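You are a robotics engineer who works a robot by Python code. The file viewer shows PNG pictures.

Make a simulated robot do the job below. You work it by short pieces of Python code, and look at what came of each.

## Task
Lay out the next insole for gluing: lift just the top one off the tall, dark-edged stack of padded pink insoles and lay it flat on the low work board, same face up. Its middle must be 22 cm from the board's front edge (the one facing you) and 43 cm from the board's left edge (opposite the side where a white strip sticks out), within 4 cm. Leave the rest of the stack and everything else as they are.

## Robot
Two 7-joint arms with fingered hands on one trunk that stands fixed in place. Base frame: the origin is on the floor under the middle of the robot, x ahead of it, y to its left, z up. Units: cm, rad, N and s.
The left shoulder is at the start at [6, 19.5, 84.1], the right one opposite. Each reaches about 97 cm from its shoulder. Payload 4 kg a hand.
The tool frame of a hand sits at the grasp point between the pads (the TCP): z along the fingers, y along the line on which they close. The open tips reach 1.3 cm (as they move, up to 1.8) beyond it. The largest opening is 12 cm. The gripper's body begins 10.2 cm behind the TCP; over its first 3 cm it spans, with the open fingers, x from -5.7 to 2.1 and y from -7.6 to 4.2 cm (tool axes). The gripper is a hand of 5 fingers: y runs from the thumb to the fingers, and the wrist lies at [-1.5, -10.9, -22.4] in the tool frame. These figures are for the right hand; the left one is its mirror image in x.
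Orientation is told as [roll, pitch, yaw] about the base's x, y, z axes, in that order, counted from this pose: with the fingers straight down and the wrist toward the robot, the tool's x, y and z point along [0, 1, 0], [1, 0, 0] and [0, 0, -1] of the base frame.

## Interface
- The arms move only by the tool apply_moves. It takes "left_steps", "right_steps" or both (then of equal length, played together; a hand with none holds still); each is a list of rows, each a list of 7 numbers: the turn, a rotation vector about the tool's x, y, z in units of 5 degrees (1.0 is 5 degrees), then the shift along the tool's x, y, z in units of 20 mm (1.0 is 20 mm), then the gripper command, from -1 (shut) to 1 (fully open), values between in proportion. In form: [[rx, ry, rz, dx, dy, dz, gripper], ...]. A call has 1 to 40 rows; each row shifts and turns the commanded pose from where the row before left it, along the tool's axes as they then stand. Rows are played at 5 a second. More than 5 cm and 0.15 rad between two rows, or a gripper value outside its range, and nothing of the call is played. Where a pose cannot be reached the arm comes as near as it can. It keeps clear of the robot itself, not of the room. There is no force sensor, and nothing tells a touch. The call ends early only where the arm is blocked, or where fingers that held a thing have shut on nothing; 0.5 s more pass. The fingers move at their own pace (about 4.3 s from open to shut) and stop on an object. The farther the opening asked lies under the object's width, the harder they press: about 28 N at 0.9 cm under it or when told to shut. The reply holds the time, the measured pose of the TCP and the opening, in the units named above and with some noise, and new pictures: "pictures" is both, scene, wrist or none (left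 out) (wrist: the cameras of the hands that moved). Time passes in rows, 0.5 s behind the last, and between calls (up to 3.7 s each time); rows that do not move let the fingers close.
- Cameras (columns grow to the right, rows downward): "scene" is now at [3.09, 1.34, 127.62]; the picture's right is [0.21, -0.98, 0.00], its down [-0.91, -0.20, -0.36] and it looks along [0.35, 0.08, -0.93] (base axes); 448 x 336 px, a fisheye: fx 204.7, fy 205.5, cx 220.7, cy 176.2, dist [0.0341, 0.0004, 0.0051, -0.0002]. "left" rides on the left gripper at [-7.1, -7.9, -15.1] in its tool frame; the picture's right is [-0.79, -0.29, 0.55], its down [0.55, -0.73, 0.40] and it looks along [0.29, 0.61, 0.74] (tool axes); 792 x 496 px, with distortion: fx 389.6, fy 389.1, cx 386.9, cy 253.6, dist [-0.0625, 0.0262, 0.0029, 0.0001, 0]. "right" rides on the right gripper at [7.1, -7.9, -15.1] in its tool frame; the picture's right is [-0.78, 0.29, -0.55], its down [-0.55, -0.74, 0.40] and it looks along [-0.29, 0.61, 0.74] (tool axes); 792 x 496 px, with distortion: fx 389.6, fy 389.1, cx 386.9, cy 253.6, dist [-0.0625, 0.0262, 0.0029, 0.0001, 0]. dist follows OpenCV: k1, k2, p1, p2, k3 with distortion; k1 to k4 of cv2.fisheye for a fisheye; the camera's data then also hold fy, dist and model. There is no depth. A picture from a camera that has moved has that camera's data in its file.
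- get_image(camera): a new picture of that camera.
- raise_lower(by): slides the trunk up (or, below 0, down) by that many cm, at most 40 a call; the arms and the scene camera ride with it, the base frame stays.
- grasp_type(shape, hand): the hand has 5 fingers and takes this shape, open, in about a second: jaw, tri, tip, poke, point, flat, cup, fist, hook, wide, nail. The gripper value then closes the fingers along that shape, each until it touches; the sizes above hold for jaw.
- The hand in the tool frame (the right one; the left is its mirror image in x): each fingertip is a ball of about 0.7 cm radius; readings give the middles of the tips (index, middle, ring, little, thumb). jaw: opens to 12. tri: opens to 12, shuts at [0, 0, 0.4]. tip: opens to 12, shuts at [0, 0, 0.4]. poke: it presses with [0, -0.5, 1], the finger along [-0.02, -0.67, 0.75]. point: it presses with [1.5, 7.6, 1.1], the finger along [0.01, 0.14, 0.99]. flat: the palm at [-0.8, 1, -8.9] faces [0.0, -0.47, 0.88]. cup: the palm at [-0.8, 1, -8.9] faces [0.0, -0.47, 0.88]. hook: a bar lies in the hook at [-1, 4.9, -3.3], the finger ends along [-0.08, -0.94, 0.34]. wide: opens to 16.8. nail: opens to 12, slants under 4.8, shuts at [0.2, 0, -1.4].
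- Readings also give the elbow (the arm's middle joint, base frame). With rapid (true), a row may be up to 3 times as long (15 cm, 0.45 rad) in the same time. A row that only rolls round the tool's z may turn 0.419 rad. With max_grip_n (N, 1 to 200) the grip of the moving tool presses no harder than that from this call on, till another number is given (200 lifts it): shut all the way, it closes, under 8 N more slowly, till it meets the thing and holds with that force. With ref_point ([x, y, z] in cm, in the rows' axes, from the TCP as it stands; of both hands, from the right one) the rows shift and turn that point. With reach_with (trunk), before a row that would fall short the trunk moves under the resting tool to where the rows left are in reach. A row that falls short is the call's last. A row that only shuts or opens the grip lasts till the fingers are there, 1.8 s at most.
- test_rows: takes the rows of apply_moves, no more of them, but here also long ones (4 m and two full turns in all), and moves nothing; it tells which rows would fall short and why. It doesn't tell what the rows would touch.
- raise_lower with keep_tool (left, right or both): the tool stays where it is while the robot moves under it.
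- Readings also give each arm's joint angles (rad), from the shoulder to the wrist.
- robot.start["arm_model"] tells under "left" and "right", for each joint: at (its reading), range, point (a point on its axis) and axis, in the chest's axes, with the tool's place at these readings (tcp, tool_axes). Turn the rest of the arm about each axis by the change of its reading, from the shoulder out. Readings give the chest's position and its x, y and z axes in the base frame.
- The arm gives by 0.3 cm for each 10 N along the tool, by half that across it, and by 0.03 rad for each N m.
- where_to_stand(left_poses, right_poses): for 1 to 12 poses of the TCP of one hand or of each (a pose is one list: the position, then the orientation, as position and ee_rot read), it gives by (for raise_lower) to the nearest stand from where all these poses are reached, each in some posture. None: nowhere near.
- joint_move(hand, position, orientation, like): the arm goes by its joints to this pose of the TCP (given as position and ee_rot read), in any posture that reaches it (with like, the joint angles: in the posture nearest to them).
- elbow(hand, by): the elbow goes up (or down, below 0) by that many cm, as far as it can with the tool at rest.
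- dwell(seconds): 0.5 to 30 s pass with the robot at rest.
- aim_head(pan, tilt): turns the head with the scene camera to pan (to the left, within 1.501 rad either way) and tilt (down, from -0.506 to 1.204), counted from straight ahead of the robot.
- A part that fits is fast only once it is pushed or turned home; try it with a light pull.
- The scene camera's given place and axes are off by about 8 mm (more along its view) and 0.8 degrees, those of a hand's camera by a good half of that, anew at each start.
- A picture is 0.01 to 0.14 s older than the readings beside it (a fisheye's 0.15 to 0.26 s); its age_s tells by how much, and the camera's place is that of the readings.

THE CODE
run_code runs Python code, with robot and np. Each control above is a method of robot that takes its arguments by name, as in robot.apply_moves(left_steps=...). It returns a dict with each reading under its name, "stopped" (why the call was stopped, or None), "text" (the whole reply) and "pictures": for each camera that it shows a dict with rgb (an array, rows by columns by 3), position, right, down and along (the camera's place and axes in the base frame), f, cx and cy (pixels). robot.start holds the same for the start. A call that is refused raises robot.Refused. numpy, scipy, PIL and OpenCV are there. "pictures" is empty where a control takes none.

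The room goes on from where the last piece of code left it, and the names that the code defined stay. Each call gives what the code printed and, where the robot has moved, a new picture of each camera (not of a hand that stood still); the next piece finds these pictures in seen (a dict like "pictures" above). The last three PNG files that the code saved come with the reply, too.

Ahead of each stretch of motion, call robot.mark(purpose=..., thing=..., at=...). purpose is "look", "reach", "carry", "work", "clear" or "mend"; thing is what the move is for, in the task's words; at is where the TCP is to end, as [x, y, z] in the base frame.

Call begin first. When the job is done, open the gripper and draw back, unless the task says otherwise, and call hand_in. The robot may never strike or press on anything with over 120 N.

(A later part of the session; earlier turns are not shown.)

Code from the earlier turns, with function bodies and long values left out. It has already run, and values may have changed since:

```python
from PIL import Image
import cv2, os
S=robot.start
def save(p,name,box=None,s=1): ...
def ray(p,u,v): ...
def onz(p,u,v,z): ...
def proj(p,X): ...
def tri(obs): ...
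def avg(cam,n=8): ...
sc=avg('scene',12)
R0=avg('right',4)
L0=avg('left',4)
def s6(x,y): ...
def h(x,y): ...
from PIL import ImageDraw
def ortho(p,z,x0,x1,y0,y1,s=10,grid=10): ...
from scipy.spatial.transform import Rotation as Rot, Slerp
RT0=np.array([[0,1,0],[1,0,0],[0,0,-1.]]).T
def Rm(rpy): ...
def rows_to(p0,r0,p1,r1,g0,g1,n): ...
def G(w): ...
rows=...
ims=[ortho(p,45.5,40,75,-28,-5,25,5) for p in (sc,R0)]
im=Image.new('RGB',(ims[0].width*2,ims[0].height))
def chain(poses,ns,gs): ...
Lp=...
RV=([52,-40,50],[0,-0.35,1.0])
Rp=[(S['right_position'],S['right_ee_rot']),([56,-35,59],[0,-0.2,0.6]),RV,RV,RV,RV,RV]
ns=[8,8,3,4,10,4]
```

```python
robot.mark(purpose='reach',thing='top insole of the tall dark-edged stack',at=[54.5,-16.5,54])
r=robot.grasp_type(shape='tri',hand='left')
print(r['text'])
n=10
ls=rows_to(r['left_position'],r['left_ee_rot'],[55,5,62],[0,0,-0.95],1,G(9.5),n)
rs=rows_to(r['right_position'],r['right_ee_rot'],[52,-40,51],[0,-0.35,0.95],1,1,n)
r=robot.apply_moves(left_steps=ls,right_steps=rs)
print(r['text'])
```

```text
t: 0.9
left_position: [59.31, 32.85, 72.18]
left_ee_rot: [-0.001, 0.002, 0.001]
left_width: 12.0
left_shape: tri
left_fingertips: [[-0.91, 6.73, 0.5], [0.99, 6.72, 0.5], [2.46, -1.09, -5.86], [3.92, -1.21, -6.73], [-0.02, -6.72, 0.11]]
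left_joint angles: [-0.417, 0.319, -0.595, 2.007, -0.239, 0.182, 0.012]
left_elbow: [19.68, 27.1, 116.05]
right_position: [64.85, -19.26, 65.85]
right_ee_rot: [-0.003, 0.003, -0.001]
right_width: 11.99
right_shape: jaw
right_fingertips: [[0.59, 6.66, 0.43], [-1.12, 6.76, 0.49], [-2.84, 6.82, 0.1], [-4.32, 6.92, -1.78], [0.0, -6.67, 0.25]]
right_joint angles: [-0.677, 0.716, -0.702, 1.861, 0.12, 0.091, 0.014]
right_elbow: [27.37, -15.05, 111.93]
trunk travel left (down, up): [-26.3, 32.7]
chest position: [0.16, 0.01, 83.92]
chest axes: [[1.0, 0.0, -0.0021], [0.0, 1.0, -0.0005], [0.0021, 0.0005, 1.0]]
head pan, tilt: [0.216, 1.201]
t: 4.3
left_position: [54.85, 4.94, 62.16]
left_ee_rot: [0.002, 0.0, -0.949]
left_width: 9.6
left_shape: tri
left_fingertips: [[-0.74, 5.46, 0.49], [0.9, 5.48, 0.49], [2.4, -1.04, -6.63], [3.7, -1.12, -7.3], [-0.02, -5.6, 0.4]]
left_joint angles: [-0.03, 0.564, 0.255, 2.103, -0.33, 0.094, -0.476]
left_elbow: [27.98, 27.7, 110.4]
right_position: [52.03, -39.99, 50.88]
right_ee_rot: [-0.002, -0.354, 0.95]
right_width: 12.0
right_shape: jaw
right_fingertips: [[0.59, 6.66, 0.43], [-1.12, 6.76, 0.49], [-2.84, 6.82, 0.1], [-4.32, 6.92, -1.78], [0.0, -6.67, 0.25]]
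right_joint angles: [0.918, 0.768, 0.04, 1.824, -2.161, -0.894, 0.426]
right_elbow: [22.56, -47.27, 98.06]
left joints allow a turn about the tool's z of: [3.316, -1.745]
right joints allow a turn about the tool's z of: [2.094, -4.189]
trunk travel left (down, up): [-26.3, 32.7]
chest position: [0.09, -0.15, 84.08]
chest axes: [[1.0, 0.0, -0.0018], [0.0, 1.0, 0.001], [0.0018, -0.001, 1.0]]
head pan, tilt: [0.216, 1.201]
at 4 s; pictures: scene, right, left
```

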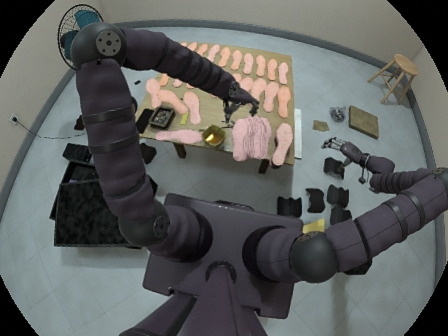

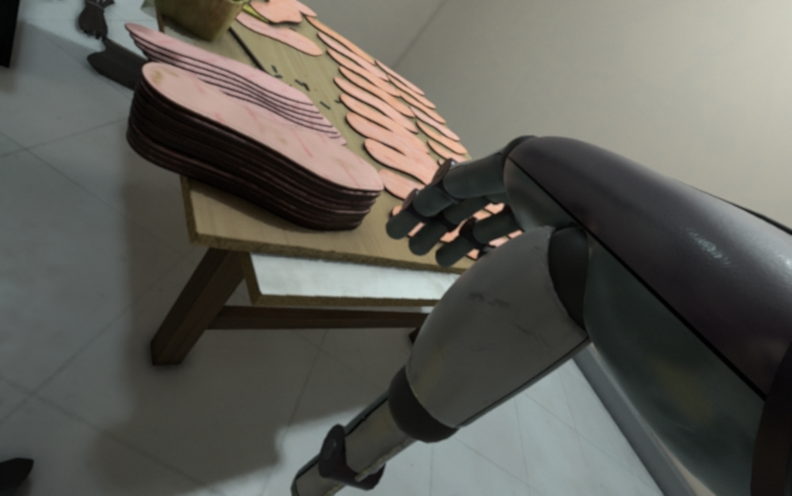

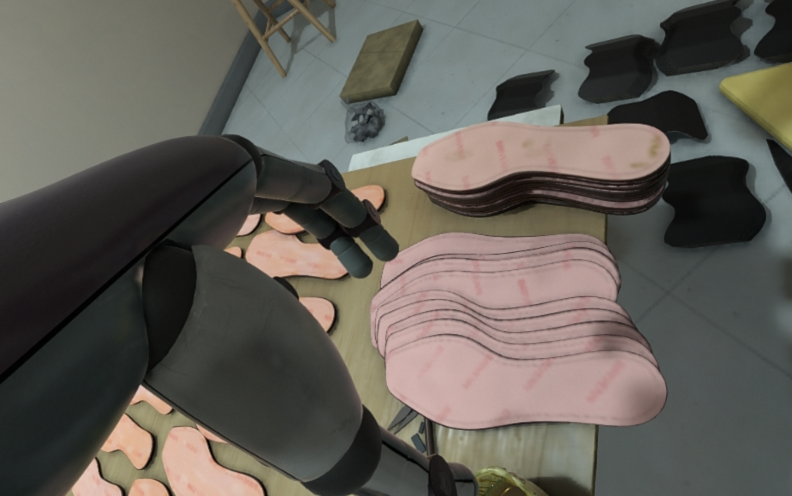

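```python
r1=r
R1=avg('right',8);L1=avg('left',8);sc1=avg('scene',6)
def gam(p,g=0.55):
    return (np.clip(np.array(p['rgb'],float)/255,0,1)**g*255)
save(gam(R1),'r.png',(110,40,400,260),5)
save(gam(L1),'l.png',(395,100,695,240),5)
save(L1,'l2.png',None,2)
```

```text
at 4 s; pictures: r.png, l.png, l2.png
```

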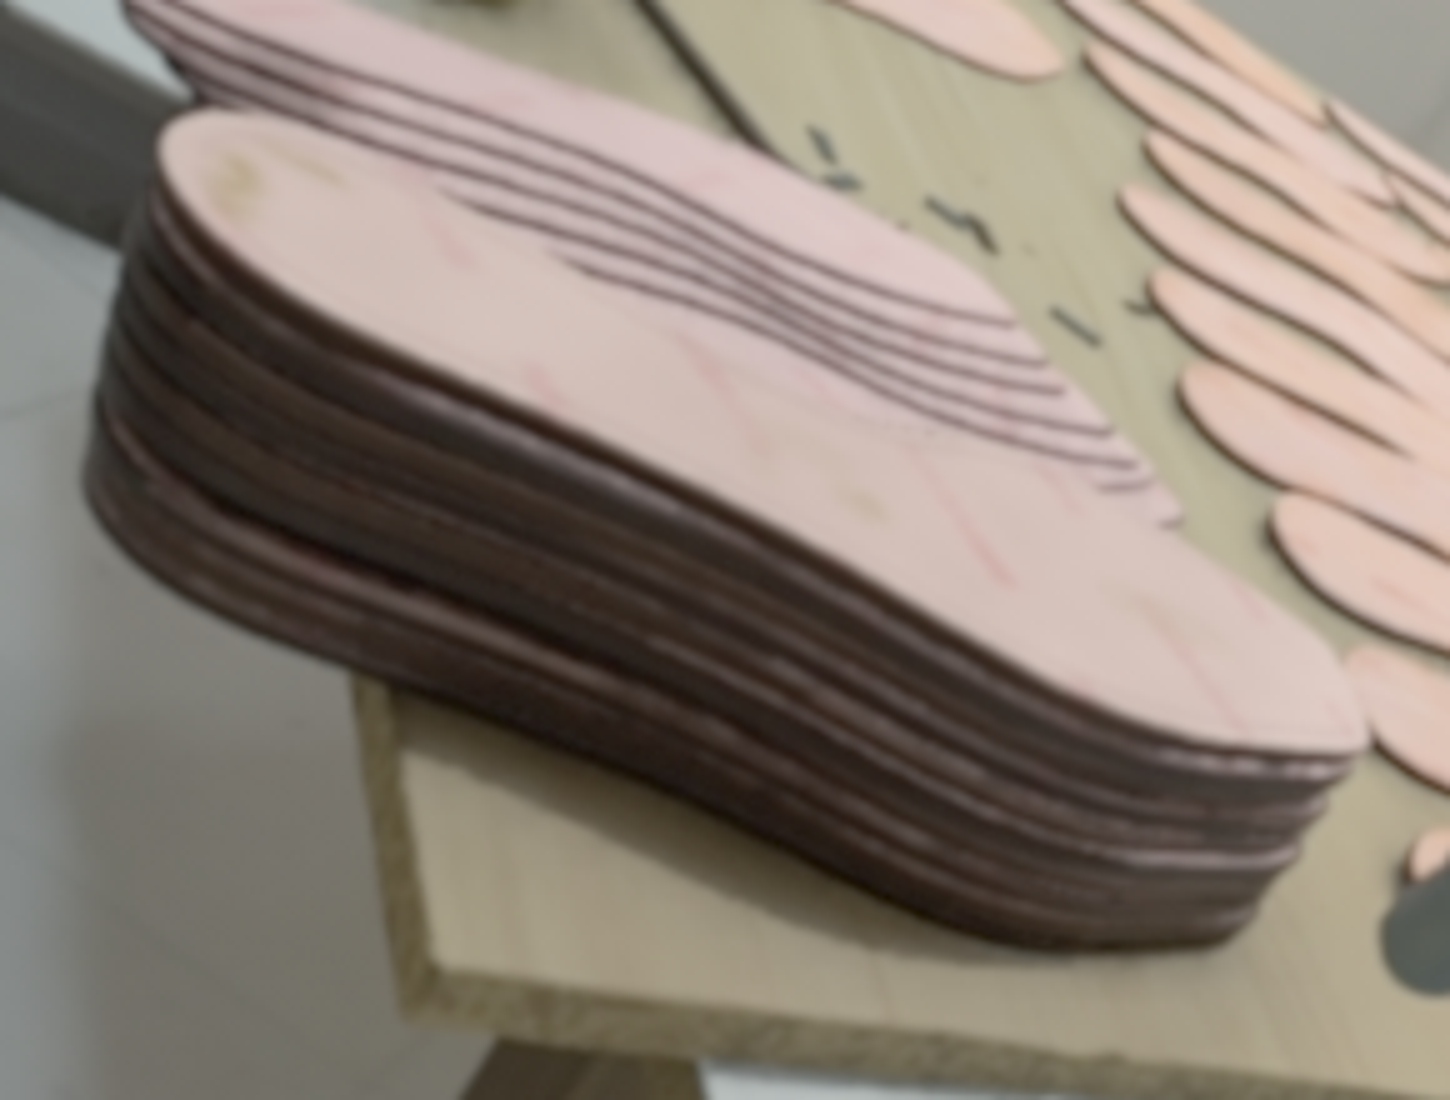

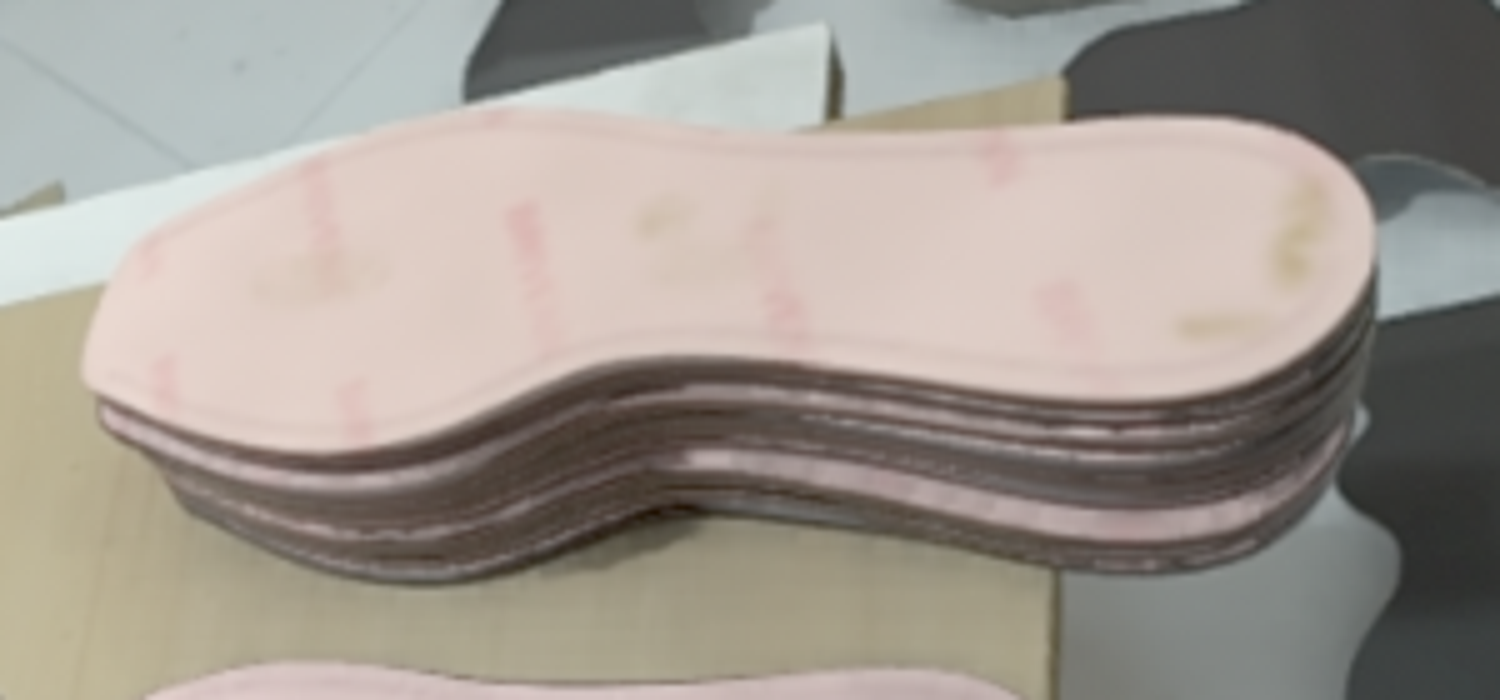

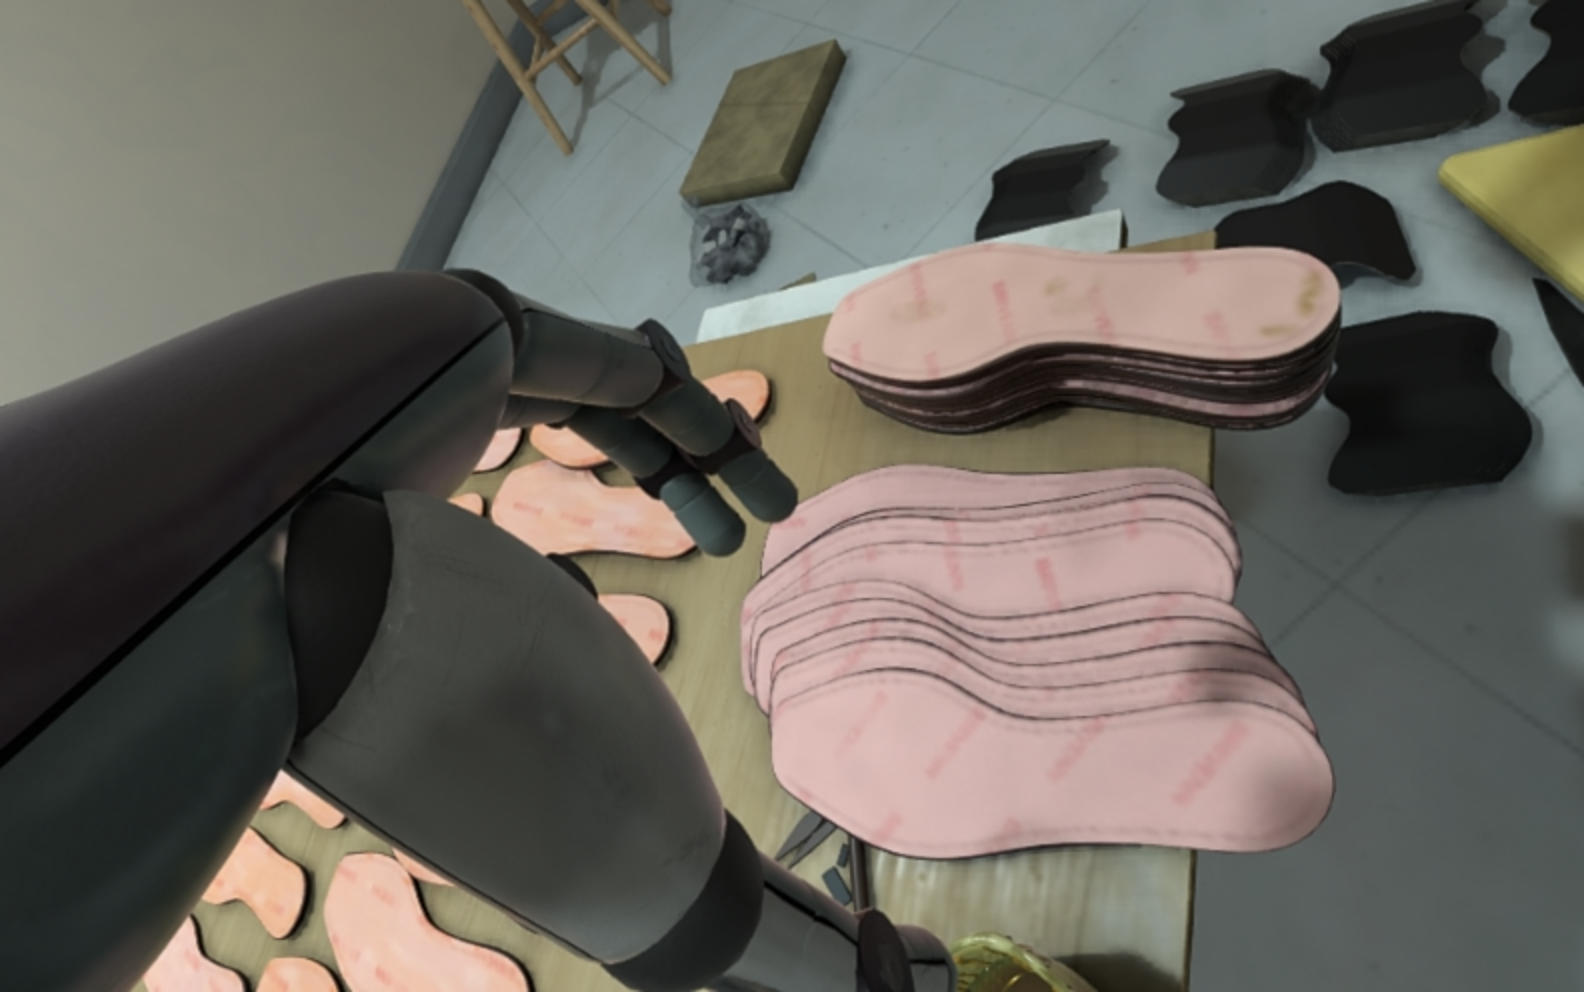

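```python
def cr(x0,y0,s): return lambda x,y:(x0+(x+.5)/s-.5,y0+(y+.5)/s-.5)
a=cr(110,40,5);b=cr(395,100,5);c=cr(80,310,5)
F={'stain':[(R1,*a(855,500)),(L1,*b(655,221)),(R0,*c(458,900))],
 'text':[(R1,*a(1008,582)),(L1,*b(521,203)),(R0,*c(632,728))],
 'corner':[(R1,*a(438,968)),(L1,*b(1063,72))],
 'heel':[(R1,*a(232,165)),(L1,*b(1290,265))],
 'scrap2':[(R1,*a(1076,327)),(R0,*h(40,290)),(L0,*h(1321,371))],
 'strip':[(R0,*h(741,540)),(L1,*h(704,309))]}
for k,v in F.items():
    print(k,tri(v),tri(v[:2]))
ims=[ortho(p,46.5,40,75,-25,-8,25,5) for p in (R0,R1,L1)]
def hcat(ims):
    im=Image.new('RGB',(sum(i.width for i in ims),max(i.height for i in ims)));x=0
    for i in ims: im.paste(i,(x,0));x+=i.width
    return im
hcat(ims).save('o1.png')
```

```text
stain (array([ 55.94, -17.4 ,  46.42]), [0.47, 0.7, 0.89]) (array([ 55.38, -17.86,  46.6 ]), [0.19, 0.19])
text (array([ 58.74, -18.42,  46.51]), [0.38, 0.69, 0.83]) (array([ 58.2 , -18.87,  46.67]), [0.15, 0.15])
corner (array([ 49.31, -24.99,  40.62]), [0.04, 0.04]) (array([ 49.31, -24.99,  40.62]), [0.04, 0.04])
heel (array([ 45.26, -14.97,  46.59]), [0.07, 0.07]) (array([ 45.26, -14.97,  46.59]), [0.07, 0.07])
scrap2 (array([74.95,  9.46, 41.02]), [0.66, 0.76, 0.39]) (array([75.75, 10.67, 40.09]), [0.46, 0.46])
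strip (array([ 85.66, -26.44,  41.24]), [0.37, 0.37]) (array([ 85.66, -26.44,  41.24]), [0.37, 0.37])
at 4 s; pictures: o1.png
```

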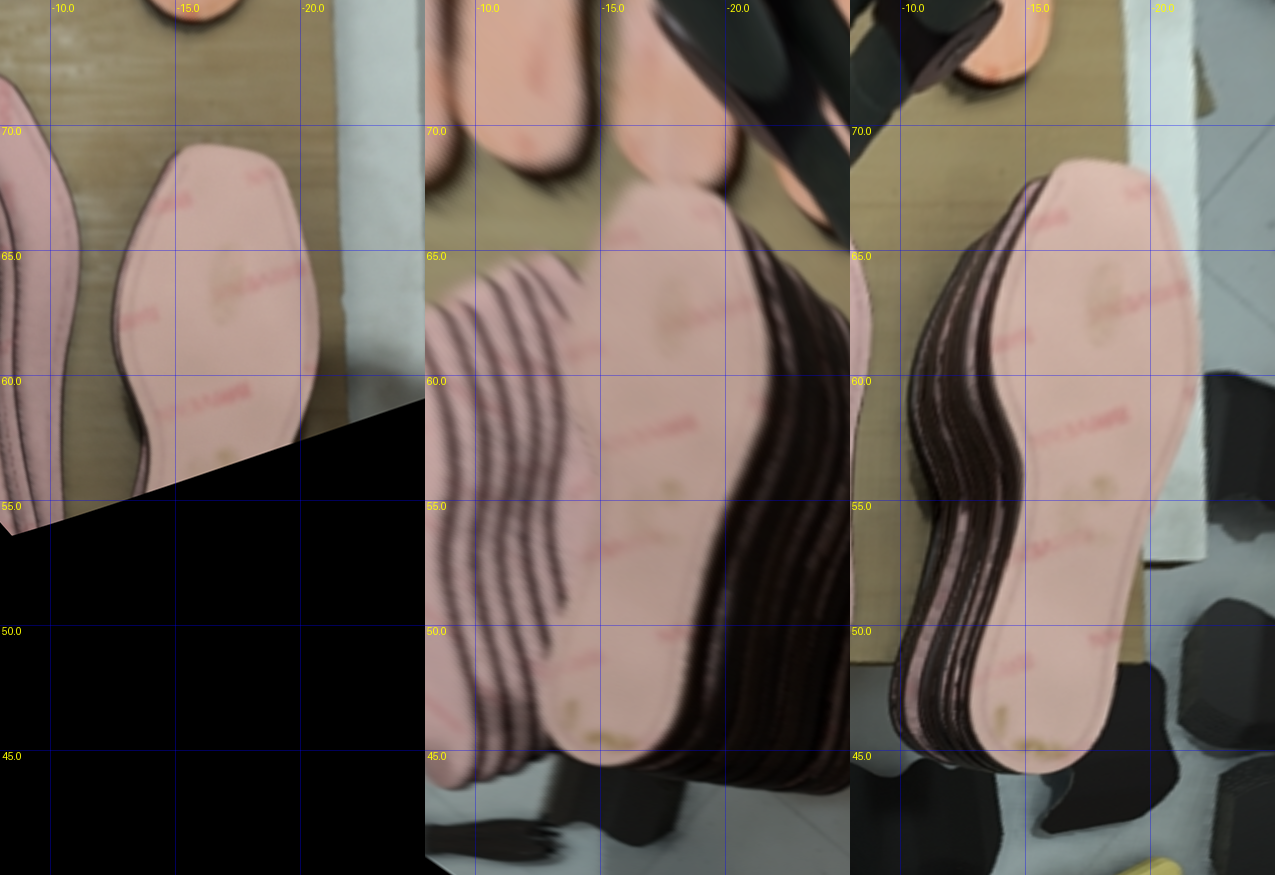

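```python
robot.mark(purpose='reach',thing='top insole of the tall dark-edged stack',at=[53.9,-16.9,50.3])
ls=chain([(r['left_position'],r['left_ee_rot']),([54.0,-15,53],[0,0,-1.75]),([53.9,-16.9,50.3],[0,0,-1.82])],[8,2],[G(9.5),G(7.2),G(7)])
r=robot.apply_moves(left_steps=ls)
print(r['text'])
r2=r
R2=avg('right',8);L2=avg('left',8);sc2=avg('scene',6)
save(gam(R2),'r.png',(110,0,400,260),4)
save(gam(L2,0.7),'l.png',None,2)
```

```text
t: 6.7
left_position: [53.93, -16.85, 50.29]
left_ee_rot: [0.002, 0.007, -1.824]
left_width: 7.03
left_shape: tri
left_fingertips: [[-0.95, 4.21, 0.56], [0.87, 4.21, 0.47], [2.41, -1.02, -6.44], [3.7, -1.12, -7.3], [0.05, -4.21, 0.42]]
left_joint angles: [-0.014, 1.278, 0.668, 1.529, -0.63, 0.585, -0.974]
left_elbow: [40.51, 19.37, 91.87]
right_position: [52.03, -39.98, 50.88]
right_ee_rot: [-0.002, -0.354, 0.95]
right_width: 12.0
right_shape: jaw
right_fingertips: [[0.59, 6.66, 0.43], [-1.12, 6.76, 0.49], [-2.84, 6.82, 0.1], [-4.32, 6.92, -1.78], [0.0, -6.67, 0.25]]
right_joint angles: [0.918, 0.766, 0.042, 1.827, -2.161, -0.894, 0.424]
right_elbow: [22.59, -47.42, 98.04]
left joints allow a turn about the tool's z of: [2.443, -1.745]
trunk travel left (down, up): [-26.3, 32.7]
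chest position: [0.13, -0.19, 84.08]
chest axes: [[1.0, 0.0001, -0.0022], [0.0, 1.0, 0.0016], [0.0022, -0.0016, 1.0]]
head pan, tilt: [0.216, 1.201]
at 7 s; pictures: scene, left, r.png, l.png
```

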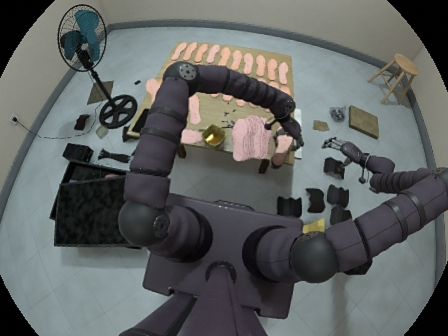

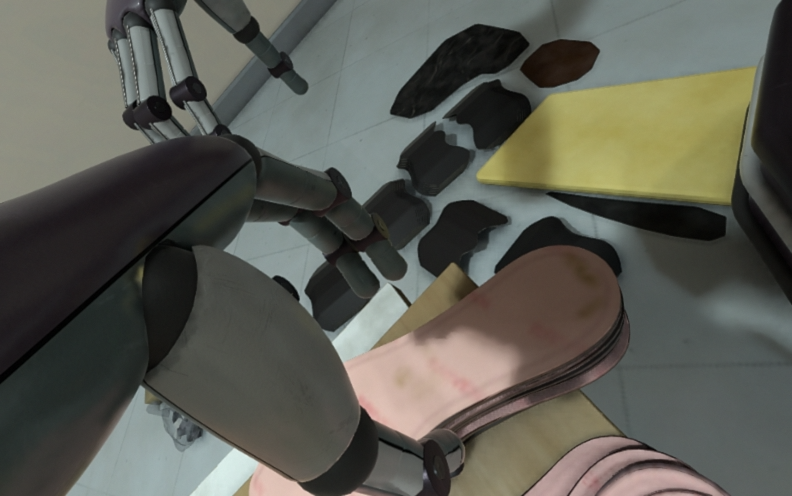

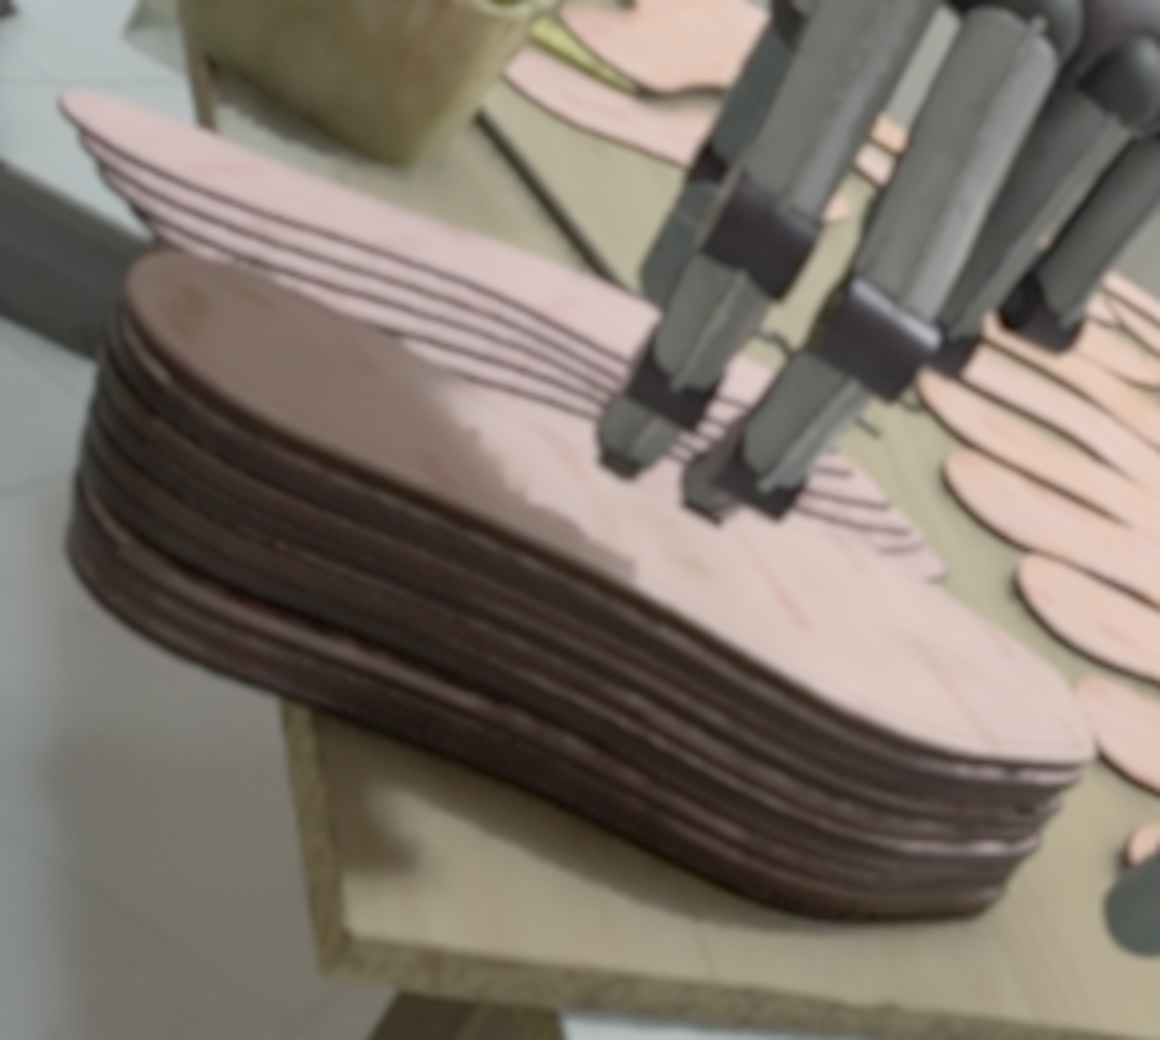

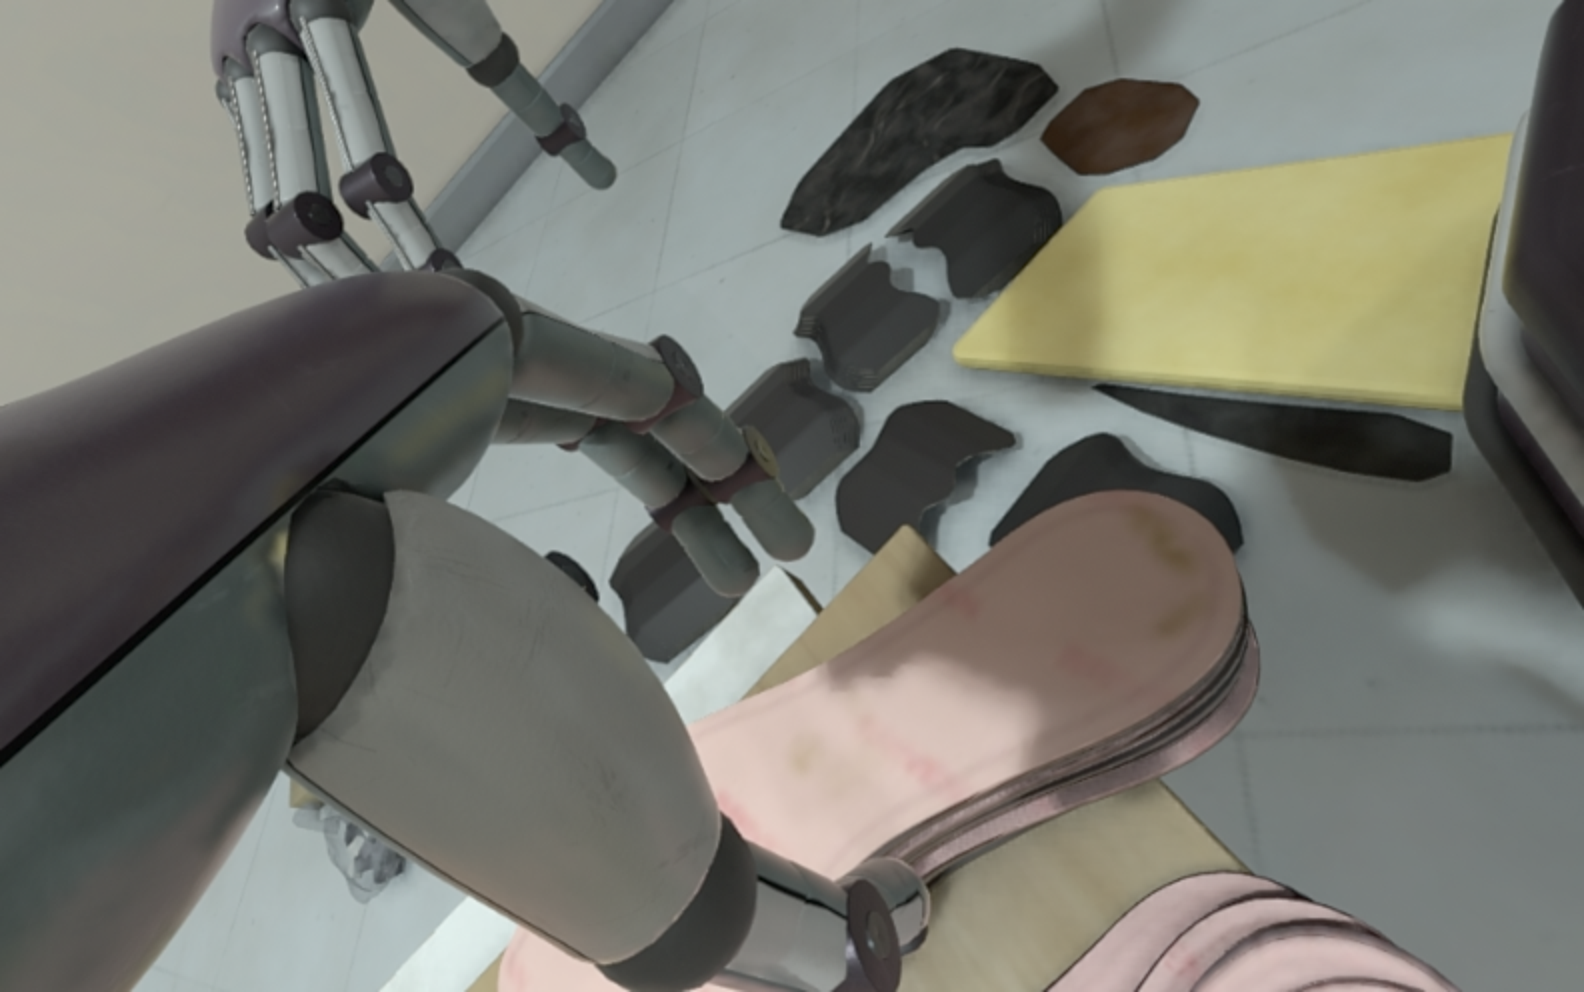

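```python
from scipy.optimize import least_squares
def tips(r,hand): return np.array(r[hand+'_position'])+np.array(r[hand+'_fingertips'])@Rm(r[hand+'_ee_rot']).T
d4=cr(110,0,4)
camof={id(R0):0,id(R1):0,id(R2):0,id(L0):1,id(L1):1,id(L2):1,id(sc):2,id(sc1):2,id(sc2):2}
F={'stain':[(R1,*a(855,500)),(L1,*b(655,221)),(R0,*c(458,900)),(L2,*h(800,757)),(R2,*d4(686,561))],
 'text':[(R1,*a(1010,584)),(L1,*b(521,203)),(R0,*c(632,728)),(R2,*d4(808,627))],
 'corner':[(R1,*a(438,968)),(L1,*b(1063,72)),(L2,*h(906,524)),(R2,*d4(350,935)),(sc,*s6(1104,808))],
 'heel':[(R1,*a(232,165)),(L1,*b(1290,265)),(L2,*h(1177,560)),(R2,*d4(186,292))],
 'heel2':[(L1,*b(1193,326)),(L2,*h(1168,626)),(R1,*a(328,175))],
 'stripf':[(L1,*b(828,22)),(L2,*h(778,567))],
 'scrap1':[(R0,*h(30,184)),(L0,*h(1204,366)),(sc,*s6(711,439)),(R1,*a(1139,307))],
 'scrap2':[(R1,*a(1076,327)),(R0,*h(40,290)),(L0,*h(1321,371)),(sc,*s6(747,483))],
 'br':[(R0,*h(848,149)),(sc,*s6(1089,155))],
 'strip':[(R0,*h(741,540)),(L1,*h(704,309))]}
Kn=[(L2,h(787,532),tips(r2,'left')[0]),(L2,h(732,568),tips(r2,'left')[1]),(L2,h(600,174),tips(r2,'right')[4]),
 (L1,h(772,497),tips(r1,'left')[0]),(L1,h(720,531),tips(r1,'left')[1]),
 (R2,d4(632,435),tips(r2,'left')[0]),(R2,d4(717,482),tips(r2,'left')[1]),
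 (R0,h(794,455),tips(S,'right')[0]),(R0,h(840,488),tips(S,'right')[1]),(R0,h(893,511),tips(S,'right')[2])]
def corr(p,x):
    q=dict(p);M=np.array([p['right'],p['down'],p['along']]).T
    M2=M@Rot.from_rotvec(x[:3]).as_matrix()
    q['right'],q['down'],q['along']=M2.T;q['position']=p['position']+M@x[3:6]
    return q
def bundle():
    names=list(F)
    x0=np.concatenate([np.zeros(18)]+[tri(F[k])[0] for k in names])
    def res(x,pr=False):
        o=[]
        for i,k in enumerate(names):
            X=x[18+3*i:21+3*i];e=[]
            for p,u,v in F[k]:
                j=camof[id(p)];e.append(proj(corr(p,x[6*j:6*j+6]),X)[0]-[u,v]);o+=list(e[-1]/(0.7 if j==2 else 1.2))
            if pr: print(k,X.round(2),np.round(e,1).tolist())
        for p,uv,X in Kn:
            j=camof[id(p)];e=proj(corr(p,x[6*j:6*j+6]),X)[0]-uv;o+=list(e/1.5)
            if pr: print('known',X.round(2),e.round(1))
        for j,s in enumerate([.55,.55,1]):
            o+=list(x[6*j:6*j+3]/(0.014*s))+list(x[6*j+3:6*j+6]/(0.8*s))
        return np.array(o)
    sol=least_squares(res,x0,loss='soft_l1');res(sol.x,True)
    print(sol.x[:18].reshape(3,6).round(3))
    return sol.x[:18].reshape(3,6)
C=bundle()
```

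```text
stain [ 56.25 -17.88  45.99] [[2.4, 0.2], [0.3, -0.1], [0.1, 1.0], [1.5, 0.4], [2.0, 0.1]]
text [ 59.06 -18.88  45.98] [[0.0, -0.0], [-0.1, 0.1], [-0.0, 0.1], [0.1, 0.1]]
corner [ 50.08 -25.05  39.8 ] [[-0.2, 0.0], [0.1, 0.3], [-0.4, -0.1], [0.0, -0.1], [-0.1, 0.0]]
heel [ 46.   -14.93  45.96] [[0.8, 0.2], [0.4, 0.5], [0.5, -0.7], [0.8, 0.3]]
heel2 [ 47.35 -14.01  45.96] [[0.1, 0.3], [-0.7, 0.2], [-0.9, -0.5]]
stripf [ 55.17 -28.52  39.07] [[-0.2, 0.0], [0.1, -0.1]]
scrap1 [80.27 13.72 39.78] [[-0.3, 0.3], [-0.3, -0.9], [-0.0, -0.0], [-0.3, 0.3]]
scrap2 [75.72  9.44 39.84] [[-0.1, -0.3], [-0.1, 0.7], [-0.6, -0.5], [0.1, -0.0]]
br [147.55 -23.28  34.48] [[-0.0, -0.0], [0.0, -0.0]]
strip [ 87.98 -28.41  38.09] [[0.0, -0.8], [0.9, -0.3]]
known [ 51.96 -20.68  49.7 ] [ 1.3 -0.6]
known [ 53.72 -21.14  49.79] [-0.5 -0.2]
known [ 48.44 -45.    48.33] [0.9 1.9]
known [57.43  0.07 61.67] [-2.9  0.3]
known [58.77  1.01 61.67] [-1.5  0.2]
known [ 51.96 -20.68  49.7 ] [-0.3 -1.6]
known [ 53.72 -21.14  49.79] [ 1. -2.]
known [ 71.53 -18.71  65.4 ] [-0.6 -0. ]
known [ 71.63 -20.42  65.34] [-1.2 -0.6]
known [ 71.69 -22.14  65.74] [-1.5  0.7]
[[-1.10e-02  9.00e-03 -6.00e-03  1.92e-01  2.86e-01 -7.60e-02]
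 [-2.00e-03  6.00e-03 -6.00e-03 -2.13e-01  1.94e-01  1.40e+00]
 [ 2.00e-03  1.00e-03  4.00e-03  2.50e-02 -2.60e-02  3.70e-02]]
at 7 s; pictures: none, as the robot has not moved
```

```python
def cp(p,j): return corr(p,C[j])
def overlay(p,j,pts,box,s,rad=0.7,g=0.6,lines=()):
    q=cp(p,j)
    im=Image.fromarray(gam(p,g).astype(np.uint8)).crop(box);im=im.resize((im.width*s,im.height*s),Image.BICUBIC)
    d=ImageDraw.Draw(im)
    f=lambda uv:[((u-box[0]+.5)*s-.5,(v-box[1]+.5)*s-.5) for u,v in uv]
    for X in pts:
        w=X-q['position'];w/=np.linalg.norm(w);e1=np.cross(w,[0,0,1]);e1/=np.linalg.norm(e1);e2=np.cross(w,e1)
        t=np.linspace(0,2*np.pi,40)[:,None]
        d.line(f(proj(q,X+rad*(np.cos(t)*e1+np.sin(t)*e2))),fill=(0,255,0))
    for Ln in lines: d.line(f(proj(q,Ln)),fill=(0,255,255))
    return im
hcat([overlay(L2,1,tips(r2,'left')[[0,1,4]],(320,210,490,490),4),overlay(R2,0,tips(r2,'left')[[0,1,4]],(230,30,330,170),8)]).save('o1.png')
save(gam(L2,0.55),'l.png',(440,280,640,450),7)
save(gam(R2,0.45),'r.png',(125,60,265,170),10)
```

```text
at 7 s; pictures: o1.png, l.png, r.png
```

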